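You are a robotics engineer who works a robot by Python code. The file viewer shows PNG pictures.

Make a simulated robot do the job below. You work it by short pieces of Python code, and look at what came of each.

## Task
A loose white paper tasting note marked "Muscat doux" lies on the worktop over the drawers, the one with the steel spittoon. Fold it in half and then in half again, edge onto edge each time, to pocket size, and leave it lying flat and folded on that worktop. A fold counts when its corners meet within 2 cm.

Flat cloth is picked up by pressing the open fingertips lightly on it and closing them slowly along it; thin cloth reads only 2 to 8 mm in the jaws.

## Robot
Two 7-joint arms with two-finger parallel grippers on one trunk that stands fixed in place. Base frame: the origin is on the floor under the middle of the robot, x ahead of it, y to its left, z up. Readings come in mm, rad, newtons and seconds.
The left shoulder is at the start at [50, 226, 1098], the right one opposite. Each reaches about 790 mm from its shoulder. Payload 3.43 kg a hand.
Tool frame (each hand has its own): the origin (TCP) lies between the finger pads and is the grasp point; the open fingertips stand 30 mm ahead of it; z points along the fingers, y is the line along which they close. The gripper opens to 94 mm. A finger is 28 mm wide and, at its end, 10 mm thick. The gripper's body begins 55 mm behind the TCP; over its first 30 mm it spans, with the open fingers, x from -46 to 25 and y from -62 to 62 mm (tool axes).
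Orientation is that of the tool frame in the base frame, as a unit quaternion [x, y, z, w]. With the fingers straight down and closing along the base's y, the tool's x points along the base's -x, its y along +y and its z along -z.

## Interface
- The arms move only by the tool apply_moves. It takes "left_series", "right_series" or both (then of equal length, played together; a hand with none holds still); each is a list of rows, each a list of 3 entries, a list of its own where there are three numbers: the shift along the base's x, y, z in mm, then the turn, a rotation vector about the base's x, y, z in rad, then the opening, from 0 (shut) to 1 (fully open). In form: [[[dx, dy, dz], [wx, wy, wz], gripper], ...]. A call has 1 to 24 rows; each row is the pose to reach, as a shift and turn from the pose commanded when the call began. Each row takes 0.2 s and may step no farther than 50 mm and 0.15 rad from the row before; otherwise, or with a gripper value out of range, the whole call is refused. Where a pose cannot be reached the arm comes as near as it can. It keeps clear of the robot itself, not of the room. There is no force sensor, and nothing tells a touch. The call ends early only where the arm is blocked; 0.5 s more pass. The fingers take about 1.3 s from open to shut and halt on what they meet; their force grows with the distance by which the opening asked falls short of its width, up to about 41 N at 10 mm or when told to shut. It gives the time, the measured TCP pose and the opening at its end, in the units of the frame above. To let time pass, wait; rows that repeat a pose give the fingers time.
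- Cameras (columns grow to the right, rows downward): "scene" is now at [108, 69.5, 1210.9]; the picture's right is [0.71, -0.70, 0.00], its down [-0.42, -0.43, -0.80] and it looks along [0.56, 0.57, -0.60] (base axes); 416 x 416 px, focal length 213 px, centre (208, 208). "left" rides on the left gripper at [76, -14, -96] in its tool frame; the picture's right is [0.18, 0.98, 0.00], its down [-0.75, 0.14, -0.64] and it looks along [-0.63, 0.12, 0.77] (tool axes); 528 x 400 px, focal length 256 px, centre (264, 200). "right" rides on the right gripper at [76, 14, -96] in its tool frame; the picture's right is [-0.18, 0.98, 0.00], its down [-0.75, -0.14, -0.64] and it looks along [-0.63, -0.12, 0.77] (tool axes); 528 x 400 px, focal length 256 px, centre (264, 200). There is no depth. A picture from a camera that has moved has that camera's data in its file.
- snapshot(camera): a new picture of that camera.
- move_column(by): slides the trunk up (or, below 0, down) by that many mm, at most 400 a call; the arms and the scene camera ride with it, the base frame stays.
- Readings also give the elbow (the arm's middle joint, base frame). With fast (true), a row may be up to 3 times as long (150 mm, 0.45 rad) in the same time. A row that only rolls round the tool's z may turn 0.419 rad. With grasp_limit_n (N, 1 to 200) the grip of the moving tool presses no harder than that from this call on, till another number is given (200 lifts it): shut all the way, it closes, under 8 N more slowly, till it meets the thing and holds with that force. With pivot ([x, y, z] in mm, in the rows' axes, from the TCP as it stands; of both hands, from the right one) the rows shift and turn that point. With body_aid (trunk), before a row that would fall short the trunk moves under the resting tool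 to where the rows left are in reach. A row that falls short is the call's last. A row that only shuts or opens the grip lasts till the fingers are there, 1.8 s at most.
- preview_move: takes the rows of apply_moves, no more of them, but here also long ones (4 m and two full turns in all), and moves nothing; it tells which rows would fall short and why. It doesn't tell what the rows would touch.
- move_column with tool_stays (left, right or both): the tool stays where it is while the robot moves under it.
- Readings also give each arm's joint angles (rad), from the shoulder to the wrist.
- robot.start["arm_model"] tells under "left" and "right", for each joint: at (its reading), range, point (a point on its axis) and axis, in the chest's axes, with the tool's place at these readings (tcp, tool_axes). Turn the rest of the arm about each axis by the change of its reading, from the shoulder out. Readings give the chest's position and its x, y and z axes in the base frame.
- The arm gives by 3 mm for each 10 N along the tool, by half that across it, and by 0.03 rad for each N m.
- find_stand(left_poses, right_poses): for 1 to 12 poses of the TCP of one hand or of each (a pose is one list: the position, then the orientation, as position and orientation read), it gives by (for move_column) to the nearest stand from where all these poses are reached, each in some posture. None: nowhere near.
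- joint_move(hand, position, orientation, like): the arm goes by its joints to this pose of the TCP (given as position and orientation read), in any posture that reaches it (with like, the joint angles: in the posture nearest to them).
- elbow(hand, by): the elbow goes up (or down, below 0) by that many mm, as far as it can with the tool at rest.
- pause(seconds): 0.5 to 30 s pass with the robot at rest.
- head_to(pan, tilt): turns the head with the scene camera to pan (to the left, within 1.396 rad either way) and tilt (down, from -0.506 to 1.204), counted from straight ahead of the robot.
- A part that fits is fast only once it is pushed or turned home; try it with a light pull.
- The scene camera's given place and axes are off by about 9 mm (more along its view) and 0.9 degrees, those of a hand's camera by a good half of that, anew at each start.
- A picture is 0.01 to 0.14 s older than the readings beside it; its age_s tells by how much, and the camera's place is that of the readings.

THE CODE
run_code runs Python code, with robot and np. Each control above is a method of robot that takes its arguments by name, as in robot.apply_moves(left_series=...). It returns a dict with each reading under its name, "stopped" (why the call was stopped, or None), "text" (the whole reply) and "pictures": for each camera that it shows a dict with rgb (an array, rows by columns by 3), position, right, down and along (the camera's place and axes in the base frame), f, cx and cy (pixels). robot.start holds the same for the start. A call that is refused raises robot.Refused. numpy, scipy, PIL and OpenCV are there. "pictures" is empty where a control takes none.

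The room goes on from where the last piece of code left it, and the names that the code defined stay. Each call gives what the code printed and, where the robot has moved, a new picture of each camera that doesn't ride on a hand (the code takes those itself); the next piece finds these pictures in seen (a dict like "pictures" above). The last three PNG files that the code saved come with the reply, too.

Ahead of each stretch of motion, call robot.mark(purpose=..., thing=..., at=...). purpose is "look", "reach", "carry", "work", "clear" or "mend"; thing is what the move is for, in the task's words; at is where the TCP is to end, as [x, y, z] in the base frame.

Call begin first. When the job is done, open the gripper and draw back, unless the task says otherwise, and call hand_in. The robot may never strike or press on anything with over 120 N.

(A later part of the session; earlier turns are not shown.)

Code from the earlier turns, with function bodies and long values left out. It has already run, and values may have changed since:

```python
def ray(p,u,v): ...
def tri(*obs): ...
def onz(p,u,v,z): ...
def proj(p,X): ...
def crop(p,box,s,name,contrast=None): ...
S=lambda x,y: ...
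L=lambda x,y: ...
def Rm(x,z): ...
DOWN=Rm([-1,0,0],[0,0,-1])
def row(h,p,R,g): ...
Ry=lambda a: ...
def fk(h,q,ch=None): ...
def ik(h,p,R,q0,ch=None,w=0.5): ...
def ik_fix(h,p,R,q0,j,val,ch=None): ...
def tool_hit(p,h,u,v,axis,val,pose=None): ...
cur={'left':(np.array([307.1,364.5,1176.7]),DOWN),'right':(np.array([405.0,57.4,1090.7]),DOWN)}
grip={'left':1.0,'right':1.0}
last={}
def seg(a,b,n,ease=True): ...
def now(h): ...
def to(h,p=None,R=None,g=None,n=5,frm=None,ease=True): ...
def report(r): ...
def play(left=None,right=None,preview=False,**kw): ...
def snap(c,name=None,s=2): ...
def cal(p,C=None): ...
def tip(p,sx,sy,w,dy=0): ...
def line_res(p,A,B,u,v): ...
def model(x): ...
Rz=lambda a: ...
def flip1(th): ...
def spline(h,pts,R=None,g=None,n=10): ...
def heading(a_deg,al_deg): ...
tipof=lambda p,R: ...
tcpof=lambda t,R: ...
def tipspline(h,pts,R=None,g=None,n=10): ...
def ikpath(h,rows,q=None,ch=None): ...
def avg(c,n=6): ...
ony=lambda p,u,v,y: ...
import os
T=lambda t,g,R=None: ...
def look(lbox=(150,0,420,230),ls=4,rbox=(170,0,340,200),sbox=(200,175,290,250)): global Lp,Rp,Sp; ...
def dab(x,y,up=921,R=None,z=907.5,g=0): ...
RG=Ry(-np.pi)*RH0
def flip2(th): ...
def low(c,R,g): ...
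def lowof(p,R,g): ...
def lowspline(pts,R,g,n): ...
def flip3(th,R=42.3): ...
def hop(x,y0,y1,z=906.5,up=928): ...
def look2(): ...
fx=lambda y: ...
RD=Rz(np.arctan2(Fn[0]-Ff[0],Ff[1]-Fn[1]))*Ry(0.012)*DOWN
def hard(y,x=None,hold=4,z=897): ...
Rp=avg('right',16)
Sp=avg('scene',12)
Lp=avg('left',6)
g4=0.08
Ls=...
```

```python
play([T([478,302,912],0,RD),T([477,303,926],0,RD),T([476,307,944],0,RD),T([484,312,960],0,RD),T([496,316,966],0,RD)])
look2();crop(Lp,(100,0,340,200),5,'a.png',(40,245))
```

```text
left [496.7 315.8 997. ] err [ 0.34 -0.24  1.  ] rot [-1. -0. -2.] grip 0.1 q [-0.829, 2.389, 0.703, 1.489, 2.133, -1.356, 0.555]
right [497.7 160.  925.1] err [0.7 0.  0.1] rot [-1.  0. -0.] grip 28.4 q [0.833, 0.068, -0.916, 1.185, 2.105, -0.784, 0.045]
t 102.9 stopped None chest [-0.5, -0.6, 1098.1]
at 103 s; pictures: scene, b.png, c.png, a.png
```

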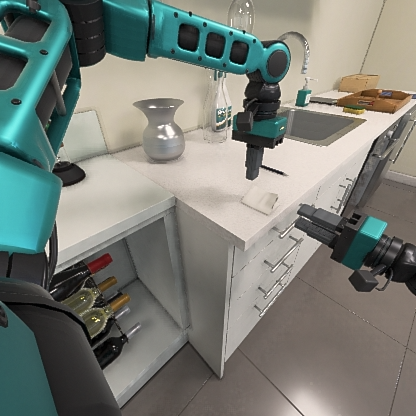

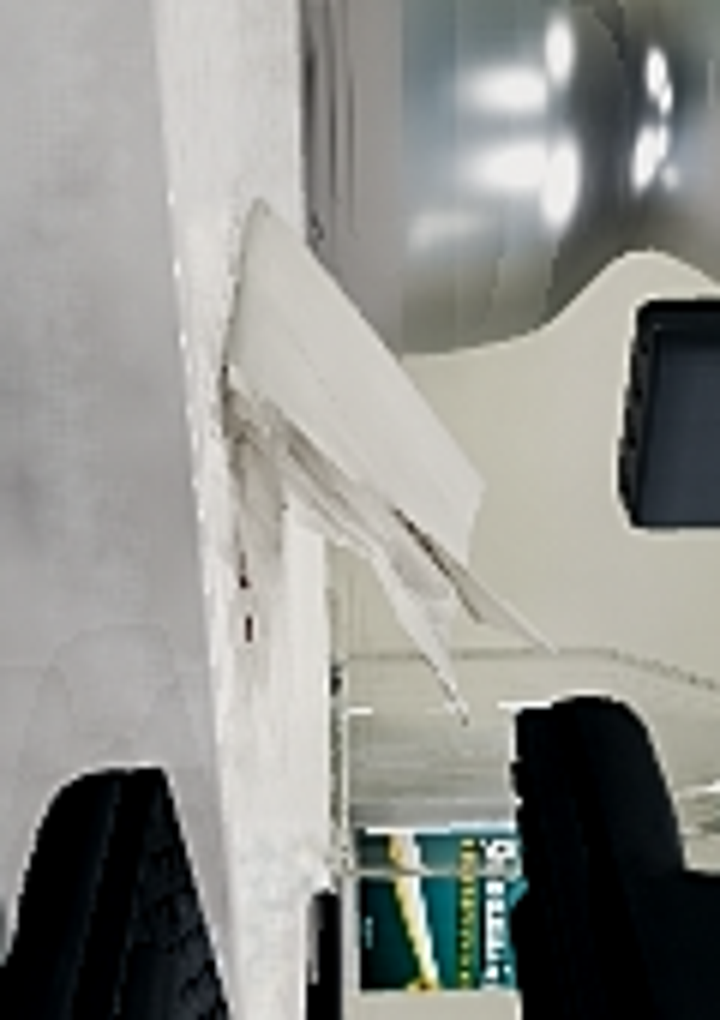

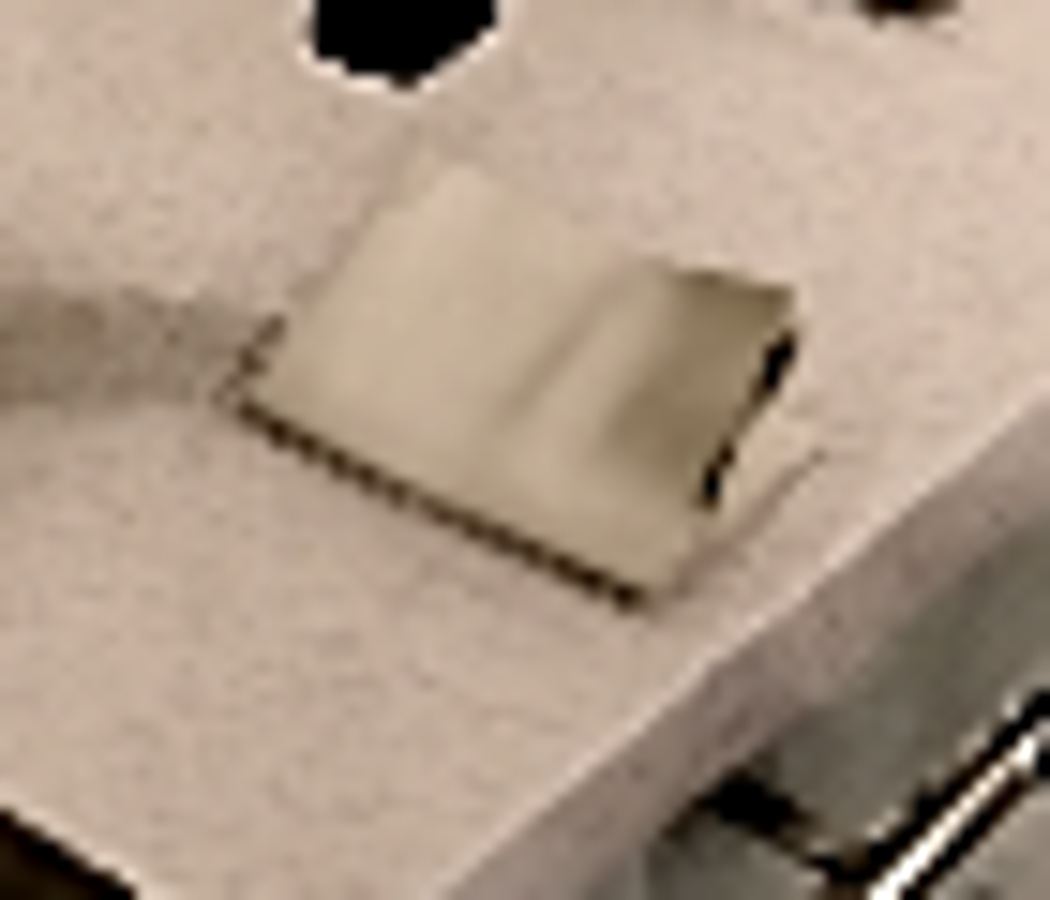

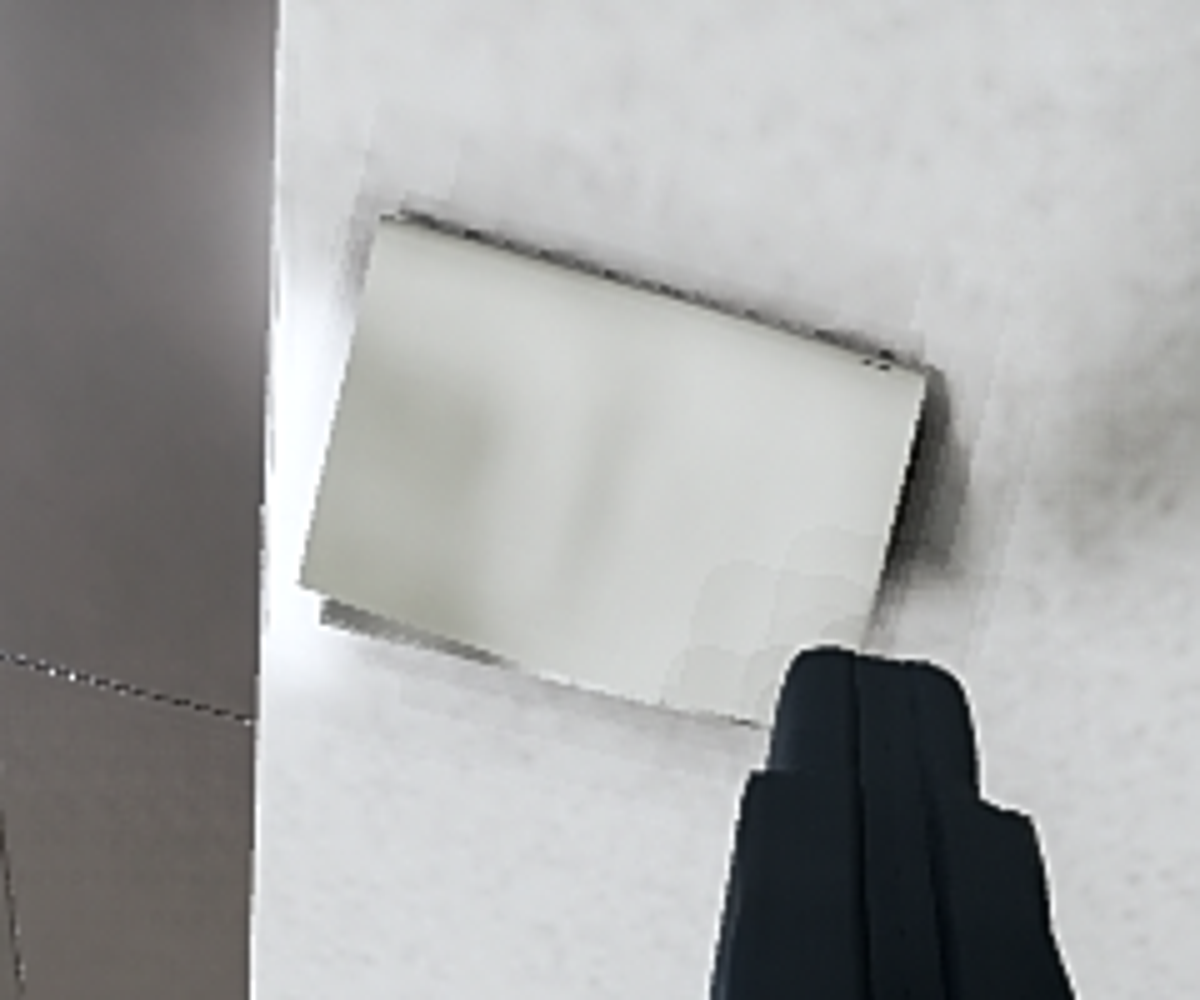

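```python
l=cal(Lp);s_=cal(Sp);r_=cal(Rp)
Fn=tri((l,100+383/5,217/5),(r_,210+228/6,20+368/6))[0];Ff=tri((l,100+928/5,372/5),(r_,210+262/6,20+200/6))[0]
print(Fn,Ff,onz(l,100+383/5,217/5,911.5),onz(l,100+928/5,372/5,912.5))
print('top front',tri((l,100+300/5,585/5),(r_,210+560/6,20+655/6),(s_,225+795/15,175+295/15)))
print('top far',tri((s_,225+450/15,175+158/15),(r_,210+486/6,20+487/6)))
print('bottom front',[onz(l,100+320/5,622/5,z) for z in(911,915)],onz(s_,225+828/15,175+452/15,911))
RI=Ry(np.pi/2)*RG
print(robot.preview_move(right_series=[row('right',*x) for x in [(np.array([428,200,940]),RI,0),(np.array([428,274,926]),RI,0),(np.array([445,274,938]),RI,0)]])['text'])
```

```text
[467.07 244.06 911.71] [463.9  317.13 912.92] [466.34 244.24 911.5 ] [463.08 317.32 912.5 ]
top front (array([501.11, 247.14, 949.26]), [0.8, 1.7, 1.7])
top far (array([503.61, 311.11, 945.36]), [0.5, 0.5])
bottom front [array([524.39, 239.51, 911.  ]), array([522.32, 240.51, 915.  ])] [520.11 246.82 911.  ]
every row is in reach
at 103 s; pictures: scene
```

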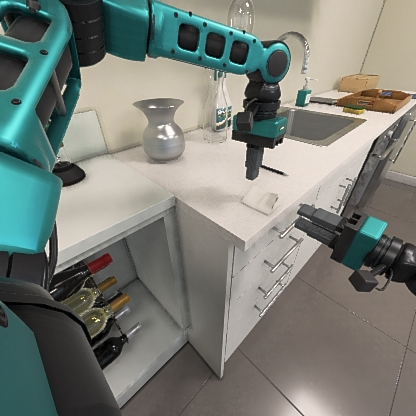

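```python
look2()
print(cur, grip)
print(last['text'] if isinstance(last,dict) else last)
```

```text
{'left': (array([496.36, 316.04, 996.  ]), Rotation.from_matrix(array([[-0.99, -0.12, -0.01],
                            [-0.12,  0.99, -0.  ],
                            [ 0.01,  0.  , -1.  ]]))), 'right': (array([497., 160., 925.]), Rotation.from_matrix(array([[-0.99, -0.14,  0.  ],
                            [ 0.  , -0.  ,  1.  ],
                            [-0.14,  0.99,  0.  ]])))} {'left': 0, 'right': np.float64(0.3)}
clock: 102.9
left_position: [496.7, 315.8, 997.0]
left_orientation: [-0.058, 0.998, -0.001, -0.006]
left_grip_width: 0.1
left_joint angles: [-0.829, 2.389, 0.703, 1.489, 2.133, -1.356, 0.555]
left_elbow: [228.9, 422.9, 1243.0]
right_position: [497.7, 160.0, 925.1]
right_orientation: [-0.05, 0.706, 0.705, 0.05]
right_grip_width: 28.4
right_joint angles: [0.833, 0.068, -0.916, 1.185, 2.105, -0.784, 0.045]
right_elbow: [284.0, -228.3, 900.5]
left joints allow a turn about the tool's z of: [3.665, -2.443]
trunk travel left (down, up): [-125.0, 142.0]
chest position: [-0.5, -0.6, 1098.1]
chest axes: [[1.0, 0.0, 0.0002], [0.0, 1.0, 0.0], [-0.0002, 0.0, 1.0]]
head pan, tilt: [0.796, 0.642]
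at 103 s; pictures: a.png, b.png, c.png
```

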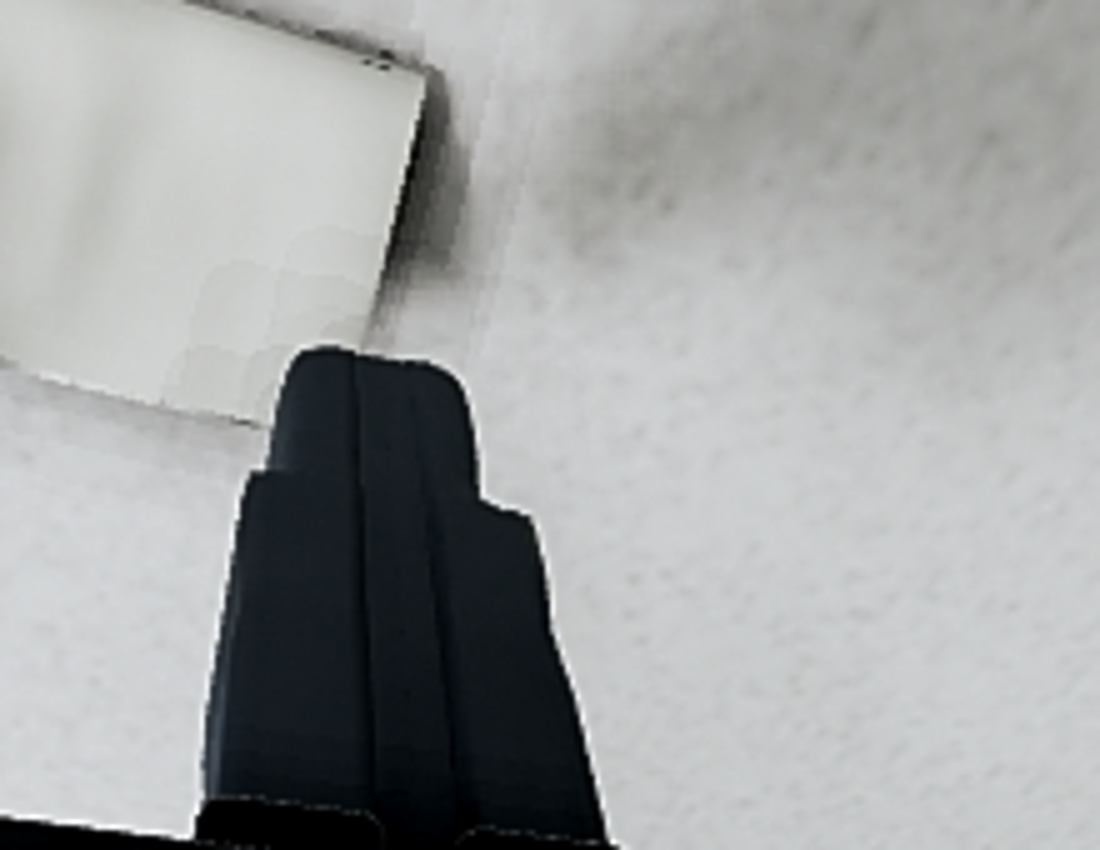

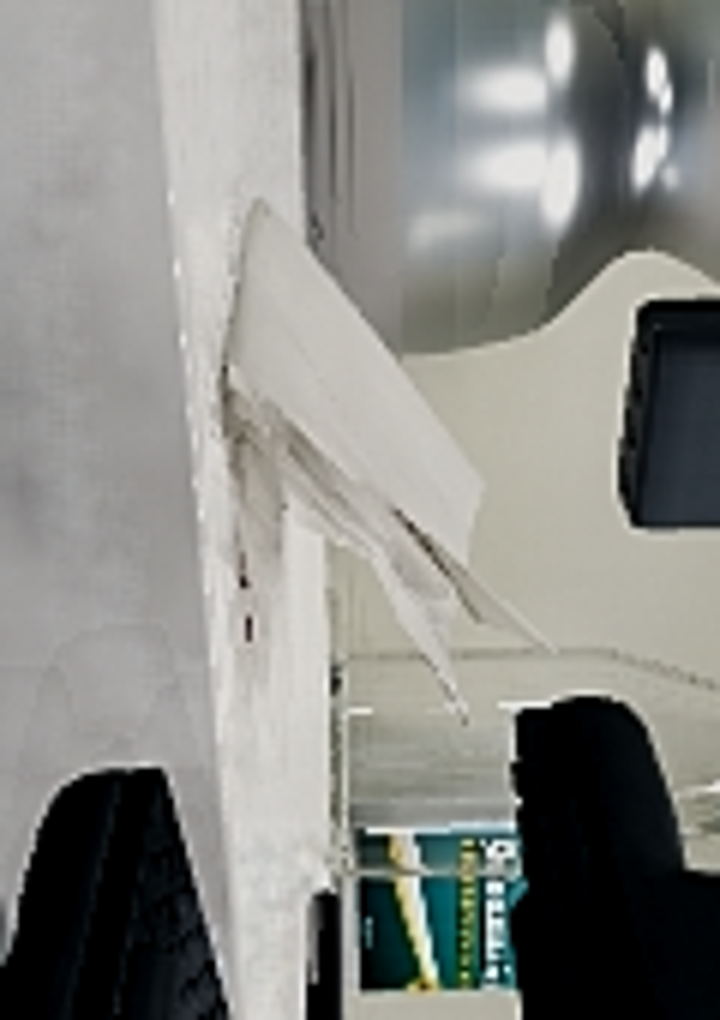

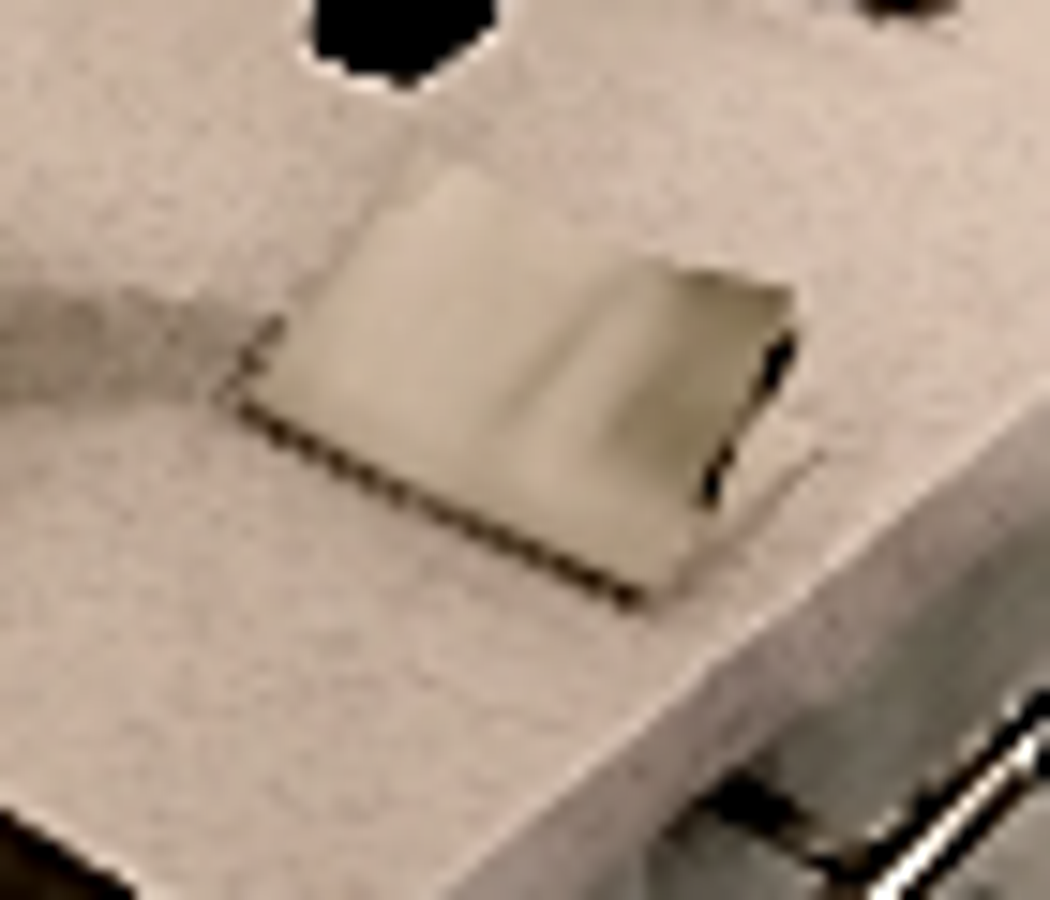

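```python
print(DOWN.as_matrix().round(3)); print(RI.as_matrix().round(3))
am=robot.start['arm_model']['right']
print([ (j['range']) for j in am['joints']] if 'joints' in am else am)
RI2=Ry(1.5*np.pi)*RG
for nm,R_ in(('cam down',RI),('cam up',RI2)):
    print(nm)
    L=[T((492,283,955),.36,DOWN),T((489.4,271,912),.36,DOWN),T((489.4,271,912),.36,DOWN),T((479,271,912),.36,DOWN),T((479,271,912),.36,DOWN),T((479,271,912),.36,DOWN)]
    Rr=[(np.array([470,170,935.]),Ry(3.0+( -0.7 if nm=='cam down' else .85))*RG,0),(np.array([428,200,940.]),R_,0),(np.array([428,274,926.]),R_,0),(np.array([432,274,926.]),R_,0),(np.array([447,274,938.]),R_,0),(np.array([442,274,925.]),R_,0)]
    play(left=L,right=Rr,preview=True)
```

```text
[[-1.  0.  0.]
 [ 0.  1.  0.]
 [ 0.  0. -1.]]
[[ 0. -1.  0.]
 [ 0.  0.  1.]
 [-1. -0.  0.]]
{'at': [1.82753, 0.0192, -1.27968, 1.36048, 1.77308, -1.90573, 1.41302], 'range': [[-1.15192, 2.96706], [-0.40143, 2.56563], [-2.56563, 2.56563], [0.03491, 2.51327], [-2.86234, 2.86234], [-2.00713, 2.00713], [-3.00197, 3.00197]], 'point': [[50.0, -161.2, 0.0], [50.0, -225.6, 0.0], [138.1, -227.4, 23.1], [342.7, -212.3, 82.8], [375.8, -128.9, 117.5], [405.3, 57.5, 183.3], [405.3, 57.5, 128.3]], 'axis': [[0.0, -1.0, 0.0], [0.2539, 0.0, -0.9672], [0.967, -0.0192, 0.2539], [-0.2486, -0.287, 0.9251], [0.148, 0.9326, 0.3291], [0.9877, -0.1566, -0.0003], [-0.0002, 0.0004, -1.0]], 'slides': [False, False, False, False, False, False, False], 'tcp': [405.3, 57.6, -6.7], 'tool_axes': [[-1.0, -0.0005, 0.0002], [-0.0005, 1.0, 0.0004], [-0.0002, 0.0004, -1.0]]}
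cam down
every row is in reach
cam up
every row is in reach
at 103 s; pictures: scene
```

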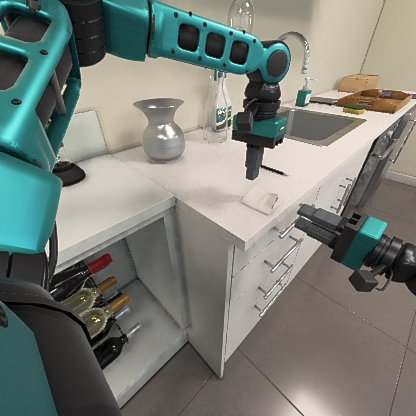

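```python
O=np.array([466.7,244.1,0]);ya=np.radians(2.5);ex=np.array([np.cos(ya),np.sin(ya),0]);ey=np.array([-np.sin(ya),np.cos(ya),0]);ez=np.array([0,0,1.])
RP=Rz(ya)*DOWN
print(RP.as_matrix().round(3))
def arcpt(th): 
    th=np.radians(th);return O+ex*(52*np.cos(th)-12.6)+ey*38+ez*(911+52*np.sin(th))
L=tipspline('left',[arcpt(46)+[3,4,8],arcpt(46)+[3,0,0]],RP,.36,6)
for th,dx in((39,1.5),(31,0.5),(23,0),(15,0),(8,0),(3,0),(0,0)): L.append(T(arcpt(th)+ex*dx,.36,RP))
L.append(T(arcpt(0)-[0,0,1.3],.36,RP));L.append(L[-1]);L.append(L[-1])
Rr=to('right',(425,195,940),RI2,0,n=16)
print(len(L),[np.round(tipof(p,R),1) for p,R,g in L])
robot.mark(purpose='work',thing='tasting note (close the second fold)',at=[float(v) for v in L[-1][0]])
last=play(left=L,right=Rr)
Lp=avg('left',4);Rp=avg('right',4);Sp=avg('scene',4)
crop(Lp,(130,60,400,300),4,'a.png',(20,245));crop(Rp,(130,40,460,300),3,'b.png',(20,255));crop(Sp,(215,130,375,260),6,'c.png')
for f in('left.png','right.png','scene.png'): os.remove(f)
```

```text
[[-1.   -0.04  0.  ]
 [-0.04  1.    0.  ]
 [-0.    0.   -1.  ]]
16 [array([494.9, 310.1, 965.7]), array([493.4, 302.4, 964.3]), array([492.2, 294.7, 961.5]), array([491.6, 288.7, 957.7]), array([491.5, 284.9, 953.1]), array([491.5, 283.1, 948.4]), array([494.3, 283.3, 943.7]), array([497.5, 283.5, 937.8]), array([500.3, 283.6, 931.3]), array([502.6, 283.7, 924.5]), array([503.9, 283.8, 918.2]), array([504.3, 283.8, 913.7]), array([504.4, 283.8, 911. ]), array([504.4, 283.8, 909.7]), array([504.4, 283.8, 909.7]), array([504.4, 283.8, 909.7])]
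left [506.  284.4 940.8] err [1.6  0.62 1.1 ] rot [2. 2. 0.] grip 33.5 q [-0.951, 2.454, 0.71, 1.518, 2.094, -1.211, 0.569]
right [424.8 195.4 939.7] err [-0.2  0.4 -0.3] rot [ 0. -6. -2.] grip 0.2 q [0.998, 0.19, -1.342, 1.48, 2.459, -0.36, 1.688]
t 106.6 stopped None chest [-0.5, 1.2, 1098.1]
at 107 s; pictures: scene, a.png, b.png, c.png
```

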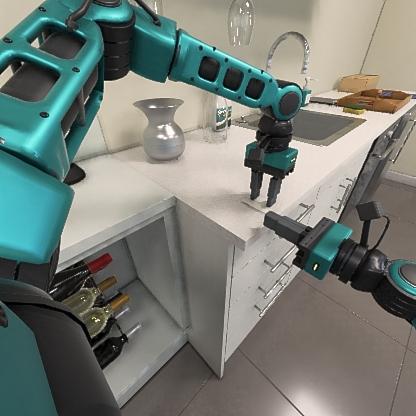

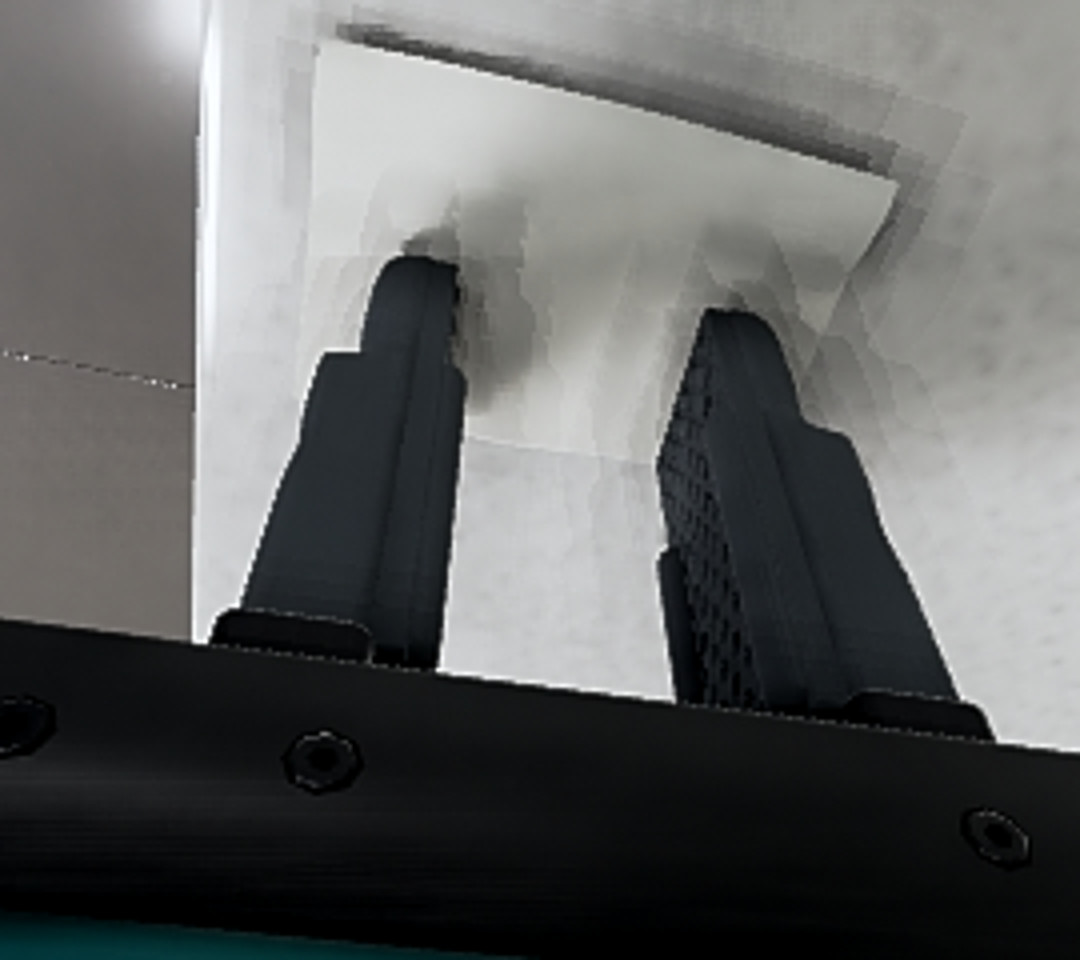

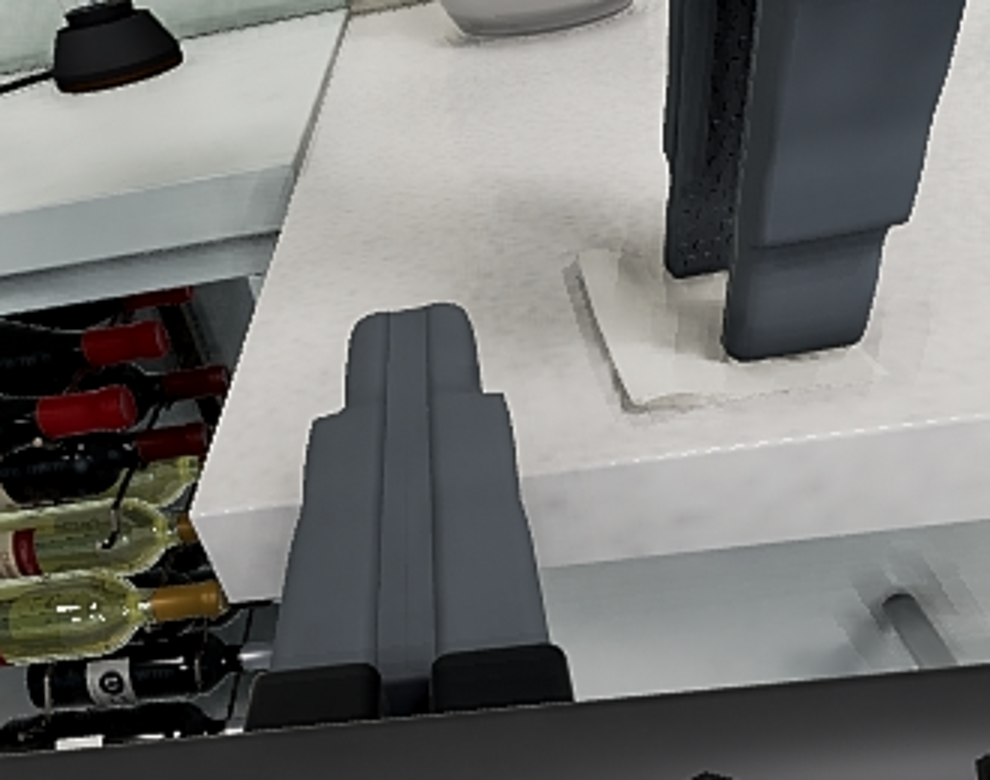

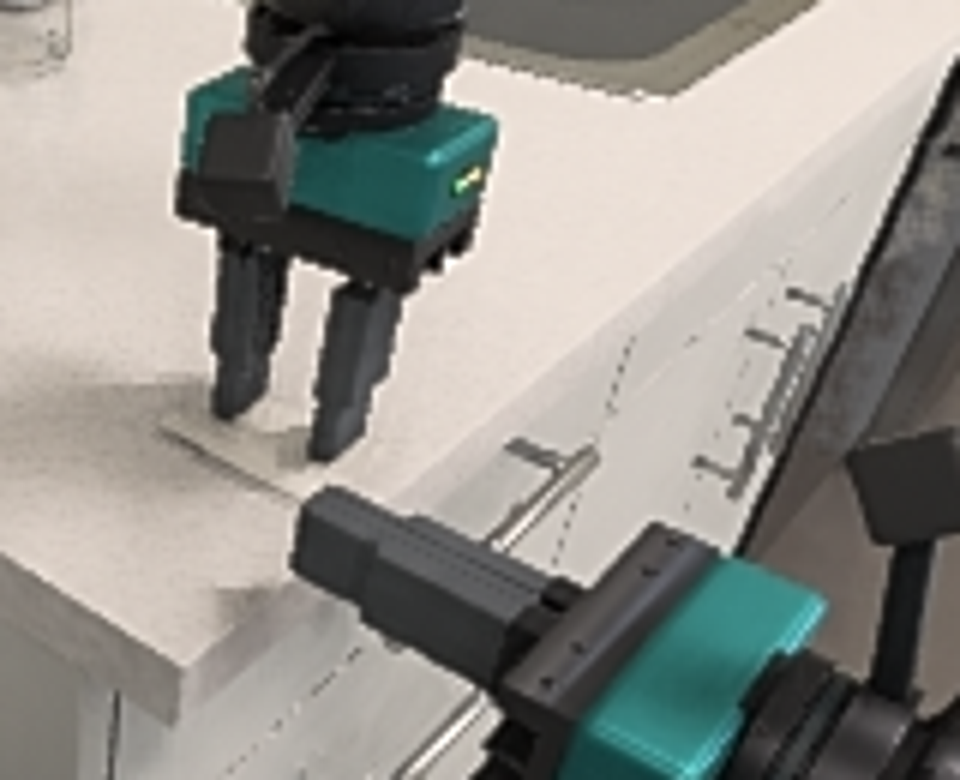

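```python
Lc,Rc=cal(Lp),cal(Rp)
a=lambda x,y:(130+x/4,60+y/4); b=lambda x,y:(130+x/3,40+y/3)
print('far spine',tri((Lc,*a(318,48)),(Rc,*b(578,253))),onz(Lc,*a(318,48),912),onz(Rc,*b(578,253),912))
print('far spine alt',tri((Lc,*a(897,182)),(Rc,*b(578,253))),onz(Lc,*a(897,182),912))
print('front spine',tri((Lc,*a(318,48)),(Rc,*b(632,404))),onz(Rc,*b(632,404),912))
print('front end',onz(Rc,*b(885,375),911))
for nm,(u,v) in dict(toeF=(733,360),heelF=(862,345),toeB=(672,279)).items(): print(nm,onz(Rc,*b(u,v),911.5))
print('edge',onz(Rc,*b(200,517),910),onz(Rc,*b(600,465),910),onz(Rc,*b(980,415),910))
crop(Rp,(305,110,440,190),8,'b.png',(120,250))
print(Lc['position'],Rc['position'])
for X in [(465,244,912),(462,317,912),(519,246,911),(516,319,911)]: print(X,(proj(Lc,X)-[130,60])*4,(proj(Rc,X)-[130,40])*3)
```

```text
far spine (array([458.53, 248.86, 946.58]), [0.6, 0.6]) [467.49 244.57 912.  ] [471.12 323.67 912.  ]
far spine alt (array([468.58, 319.6 , 913.45]), [1.9, 1.9]) [466.97 320.11 912.  ]
front spine (array([468.45, 244.46, 911.57]), [0.8, 0.8]) [469.16 244.14 912.  ]
front end [521.76 243.59 911.  ]
toeF [494.59 256.45 911.5 ]
heelF [522.09 255.24 911.5 ]
toeB [492.24 299.49 911.5 ]
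edge [373.09 227.03 910.  ] [458.98 227.3  910.  ] [532.34 227.72 910.  ]
[ 430.42  261.37 1046.29] [ 435.73  103.98 1013.99]
(465, 244, 912) [315.08  24.66] [612.89 407.05]
(462, 317, 912) [891.97 138.67] [550.59 267.43]
(519, 246, 911) [297.9 405.5] [866.14 370.88]
(516, 319, 911) [754.33 474.13] [738.23 238.11]
at 107 s; pictures: b.png
```

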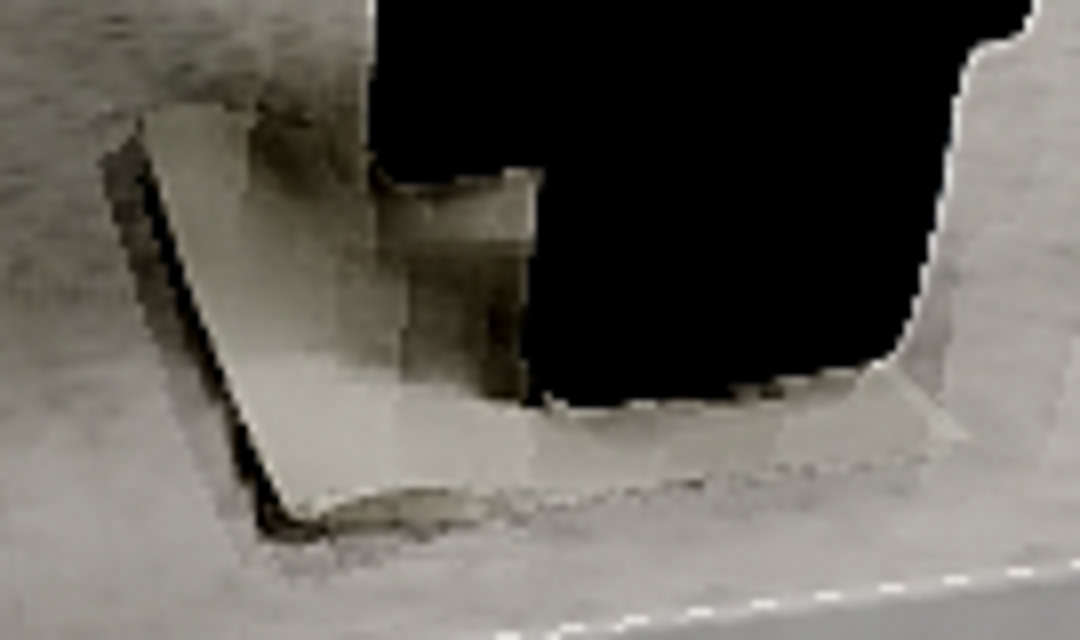

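```python
print([onz(Lc,*a(x,y),910).round(1) for x,y in((197,100),(196,300),(193,600))],[onz(Lc,*a(x,y),910).round(1) for x,y in((208,100),(206,300))])
crop(Rp,(0,0,528,400),2,'a.png',(0,200))
crop(Sp,(255,195,335,260),13,'b.png',(0,160))
crop(Lp,(0,0,528,400),2,'c.png',(0,200))
```

```text
[array([477.5, 230. , 910. ]), array([505.2, 230.3, 910. ]), array([564.5, 230.7, 910. ])] [array([477.2, 231.4, 910. ]), array([504.9, 231.7, 910. ])]
at 107 s; pictures: a.png, b.png, c.png
```

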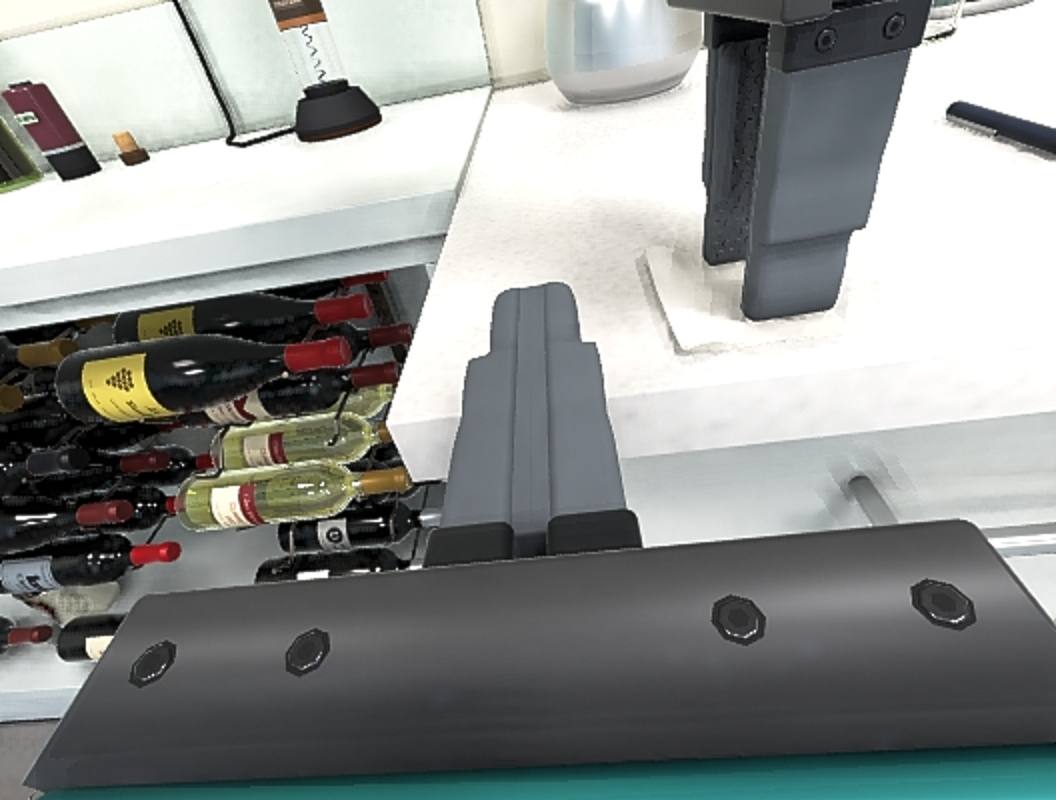

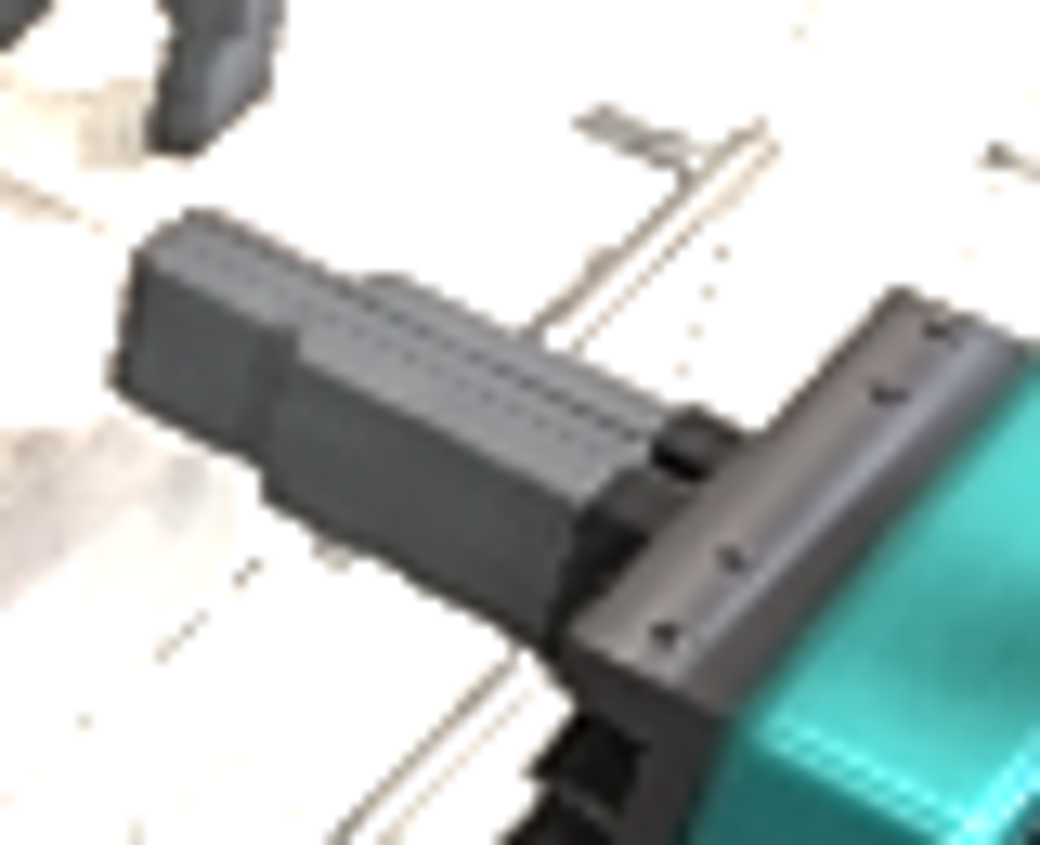

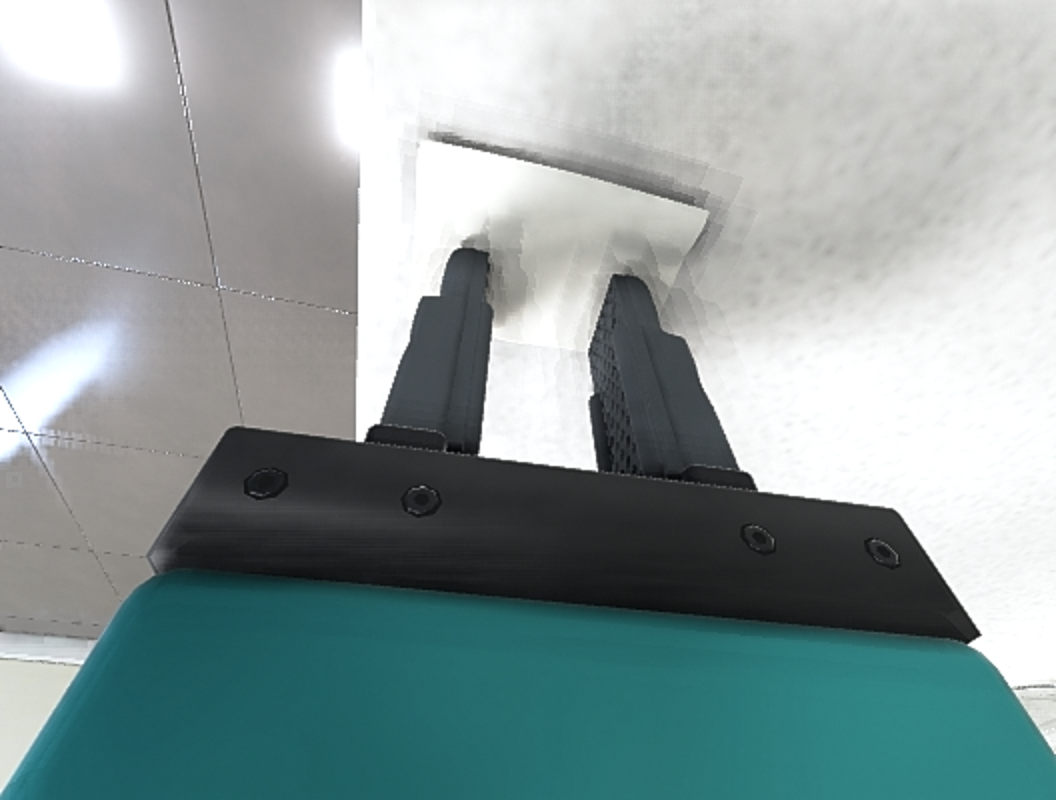

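```python
crop(Rp,(360,0,470,170),6,'a.png',(0,200))
for nm,(x,y),Y in (('tipL',(748,312),255.5),('tipR',(838,298),256.5),('stepL',(757,243),250),('stepR',(866,226),251),('baseL',(780,72),249),('baseR',(911,50),250),('mL',(778,68),248),('mR',(920,44),249)):
    print(nm,ony(Rc,x/2,y/2,Y).round(1))
```

```text
tipL [493.7 255.5 915.4]
tipR [523.  256.5 915.2]
stepL [491.8 250.  942.5]
stepR [522.8 251.  942. ]
baseL [492. 249. 986.]
baseR [522.3 250.  985.2]
mL [491.  248.  987.1]
mR [523.4 249.  986.3]
at 107 s; pictures: a.png
```

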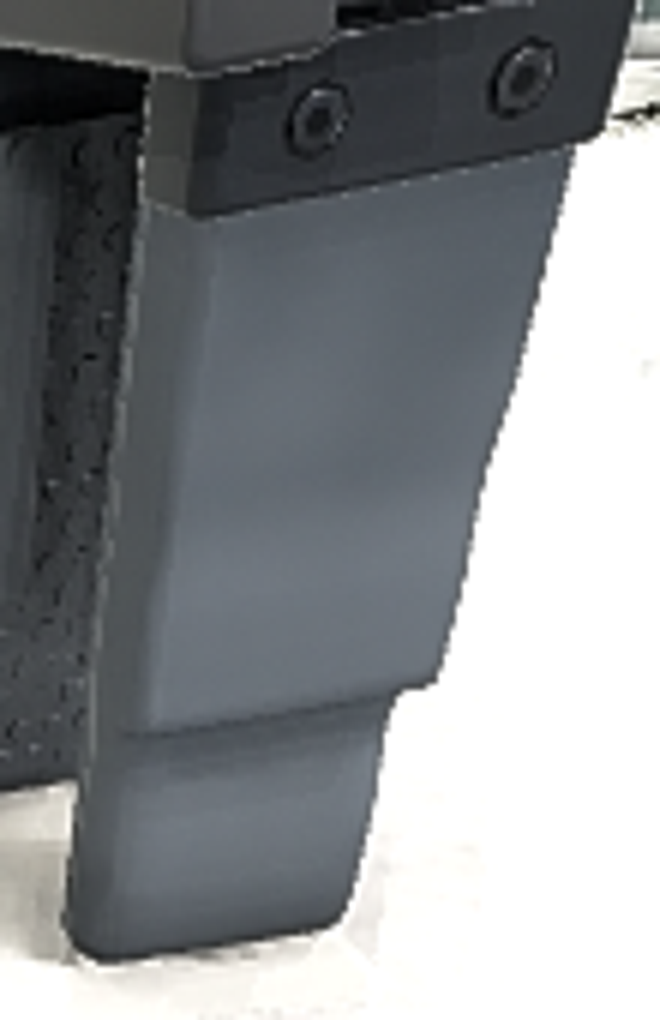

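```python
pr=np.array(last['right_position']);print(pr)
for x,y in [(505,290),(493,303),(490,352),(468,360),(460,425),(442,532),(565,283),(575,297),(581,342),(597,343),(606,410),(627,510),(515,400),(550,400)]:
    print((x,y),(onz(Rc,x/2,y/2,pr[2]+14)-pr).round(1))
```

```text
[424.8 195.4 939.7]
(505, 290) [-5.6 27.3 14. ]
(493, 303) [-8.4 21.4 14. ]
(490, 352) [-7.9 -0.1 14. ]
(468, 360) [-12.6  -2.   14. ]
(460, 425) [-12.1 -22.6  14. ]
(442, 532) [-12.4 -45.9  14. ]
(565, 283) [ 9.8 26.1 14. ]
(575, 297) [11.8 18.2 14. ]
(581, 342) [11.7 -1.2 14. ]
(597, 343) [14.9 -2.4 14. ]
(606, 410) [ 14.4 -23.5  14. ]
(627, 510) [ 14.9 -45.3  14. ]
(515, 400) [ -2.  -17.4  14. ]
(550, 400) [  4.6 -18.8  14. ]
at 107 s; pictures: none, as the robot has not moved
```

```python
RP1=Rz(np.radians(1.5))*DOWN
t0=tipof(*cur['left']);print(t0)
L=tipspline('left',[t0+[0,-15,0]],RP1,.36,6)
Rr=spline('right',[(440,245,936),(447,267,930),(448,270,923.6)],RI2,0,9);Rr+=[Rr[-1]]
play(left=L,right=Rr+[(np.array([464,270,940.]),RI2,0)],preview=True)
robot.mark(purpose='reach',thing='tasting note (backstop behind the second crease)',at=[448,270,924])
last=play(left=L,right=Rr)
def look3(lb=(170,40,400,260),rb=(240,95,400,255)):
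    global Lp,Rp,Sp,Lc,Rc
    Lp=avg('left',4);Rp=avg('right',4);Sp=avg('scene',4);Lc,Rc=cal(Lp),cal(Rp)
    crop(Lp,lb,5,'a.png',(30,245));crop(Rp,rb,6,'b.png',(50,255));crop(Sp,(215,165,305,240),12,'c.png',(30,250))
    for f in('left.png','right.png','scene.png'): os.remove(f)
look3()
```

```text
[504.4  283.78 909.7 ]
every row is in reach
left [505.9 267.6 941.1] err [ 1.5  -1.18  1.4 ] rot [ 4. -6.  2.] grip 33.5 q [-0.955, 2.48, 0.721, 1.532, 2.094, -1.199, 0.59]
right [449.  269.4 926.7] err [ 1.  -0.6  3.1] rot [ 0. -6. -2.] grip 0.2 q [0.977, -0.103, -1.274, 1.096, 2.438, -0.466, 1.588]
t 108.9 stopped None chest [-0.4, 1.1, 1098.1]
at 109 s; pictures: scene, a.png, b.png, c.png
```

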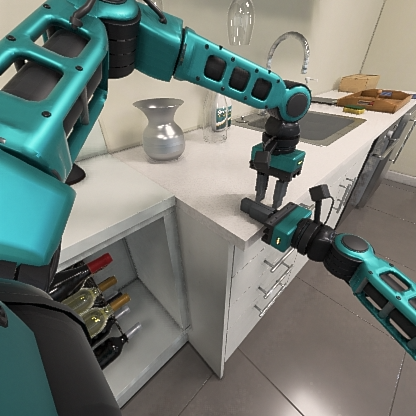

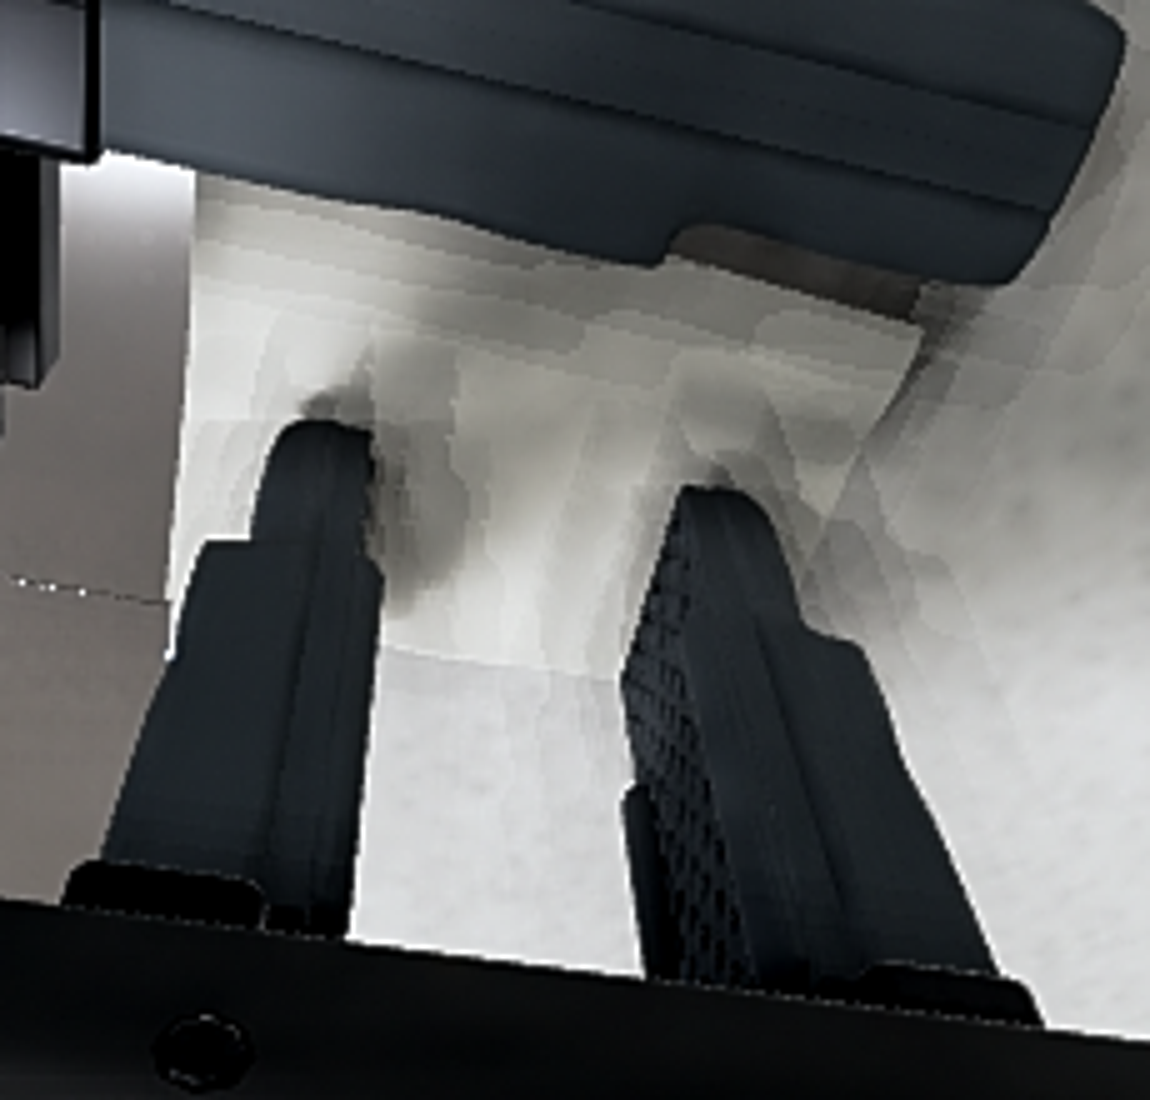

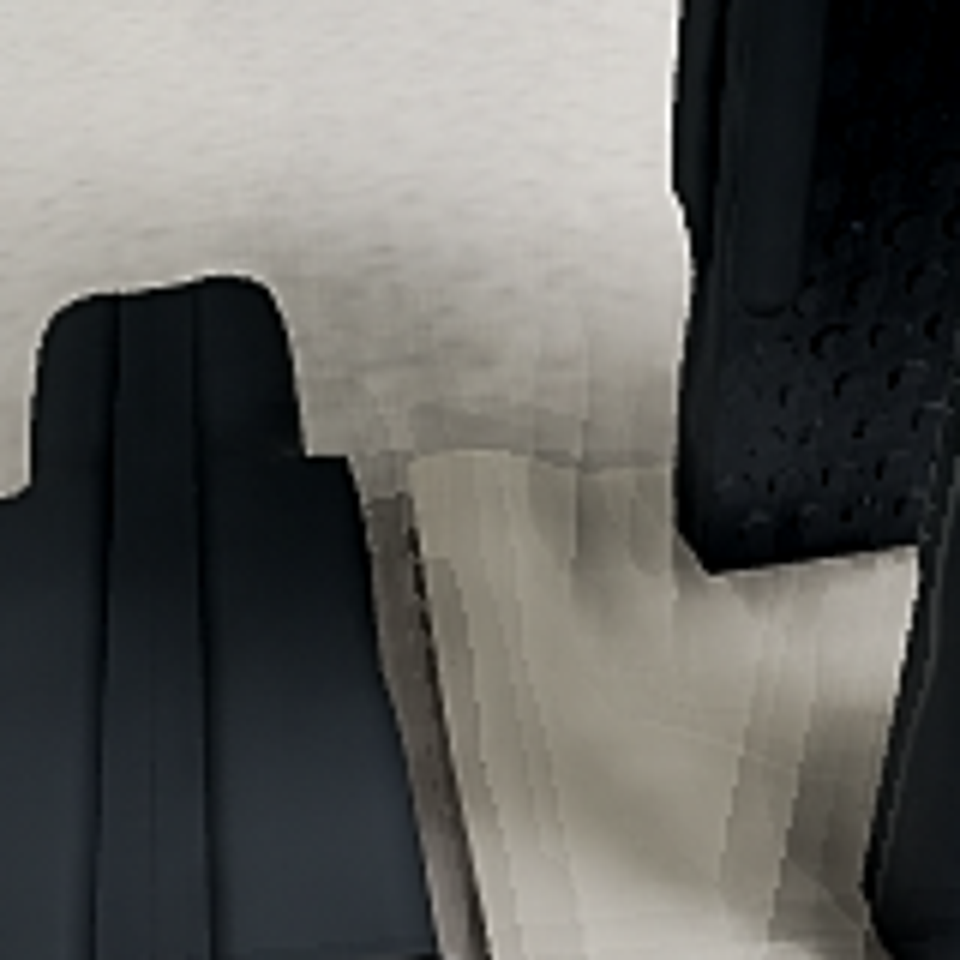

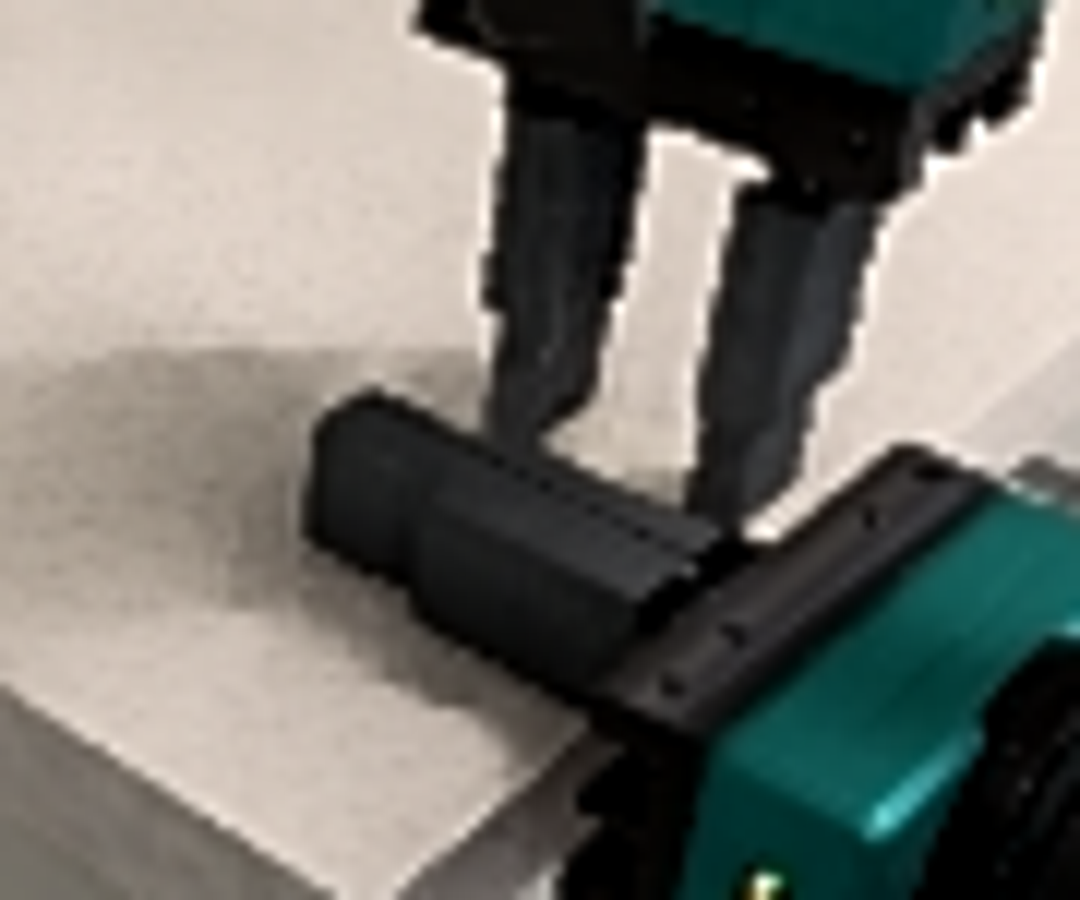

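```python
t0=tipof(*cur['left']);print(t0)
L=tipspline('left',[t0+[-11.5,0,0.2]],RP1,.36,6)
Rr=to('right',(448,270,925.3),n=6)
robot.mark(purpose='work',thing='tasting note (roll the second crease so it stays shut)',at=[float(v) for v in L[-1][0]])
last=play(left=L,right=Rr)
look3(rb=(240,120,420,290))
```

```text
[504.4  268.78 909.7 ]
left [497.2 268.  942.9] err [ 4.3  -0.78  3.  ] rot [  4. -10.  -0.] grip 33.5 q [-0.929, 2.457, 0.709, 1.587, 2.079, -1.185, 0.616]
right [448.7 270.5 924.9] err [ 0.7  0.5 -0.4] rot [-1. -7. -3.] grip 0.2 q [0.979, -0.103, -1.278, 1.1, 2.436, -0.463, 1.593]
t 110.3 stopped None chest [-0.3, 1.0, 1098.1]
at 110 s; pictures: scene, a.png, b.png, c.png
```

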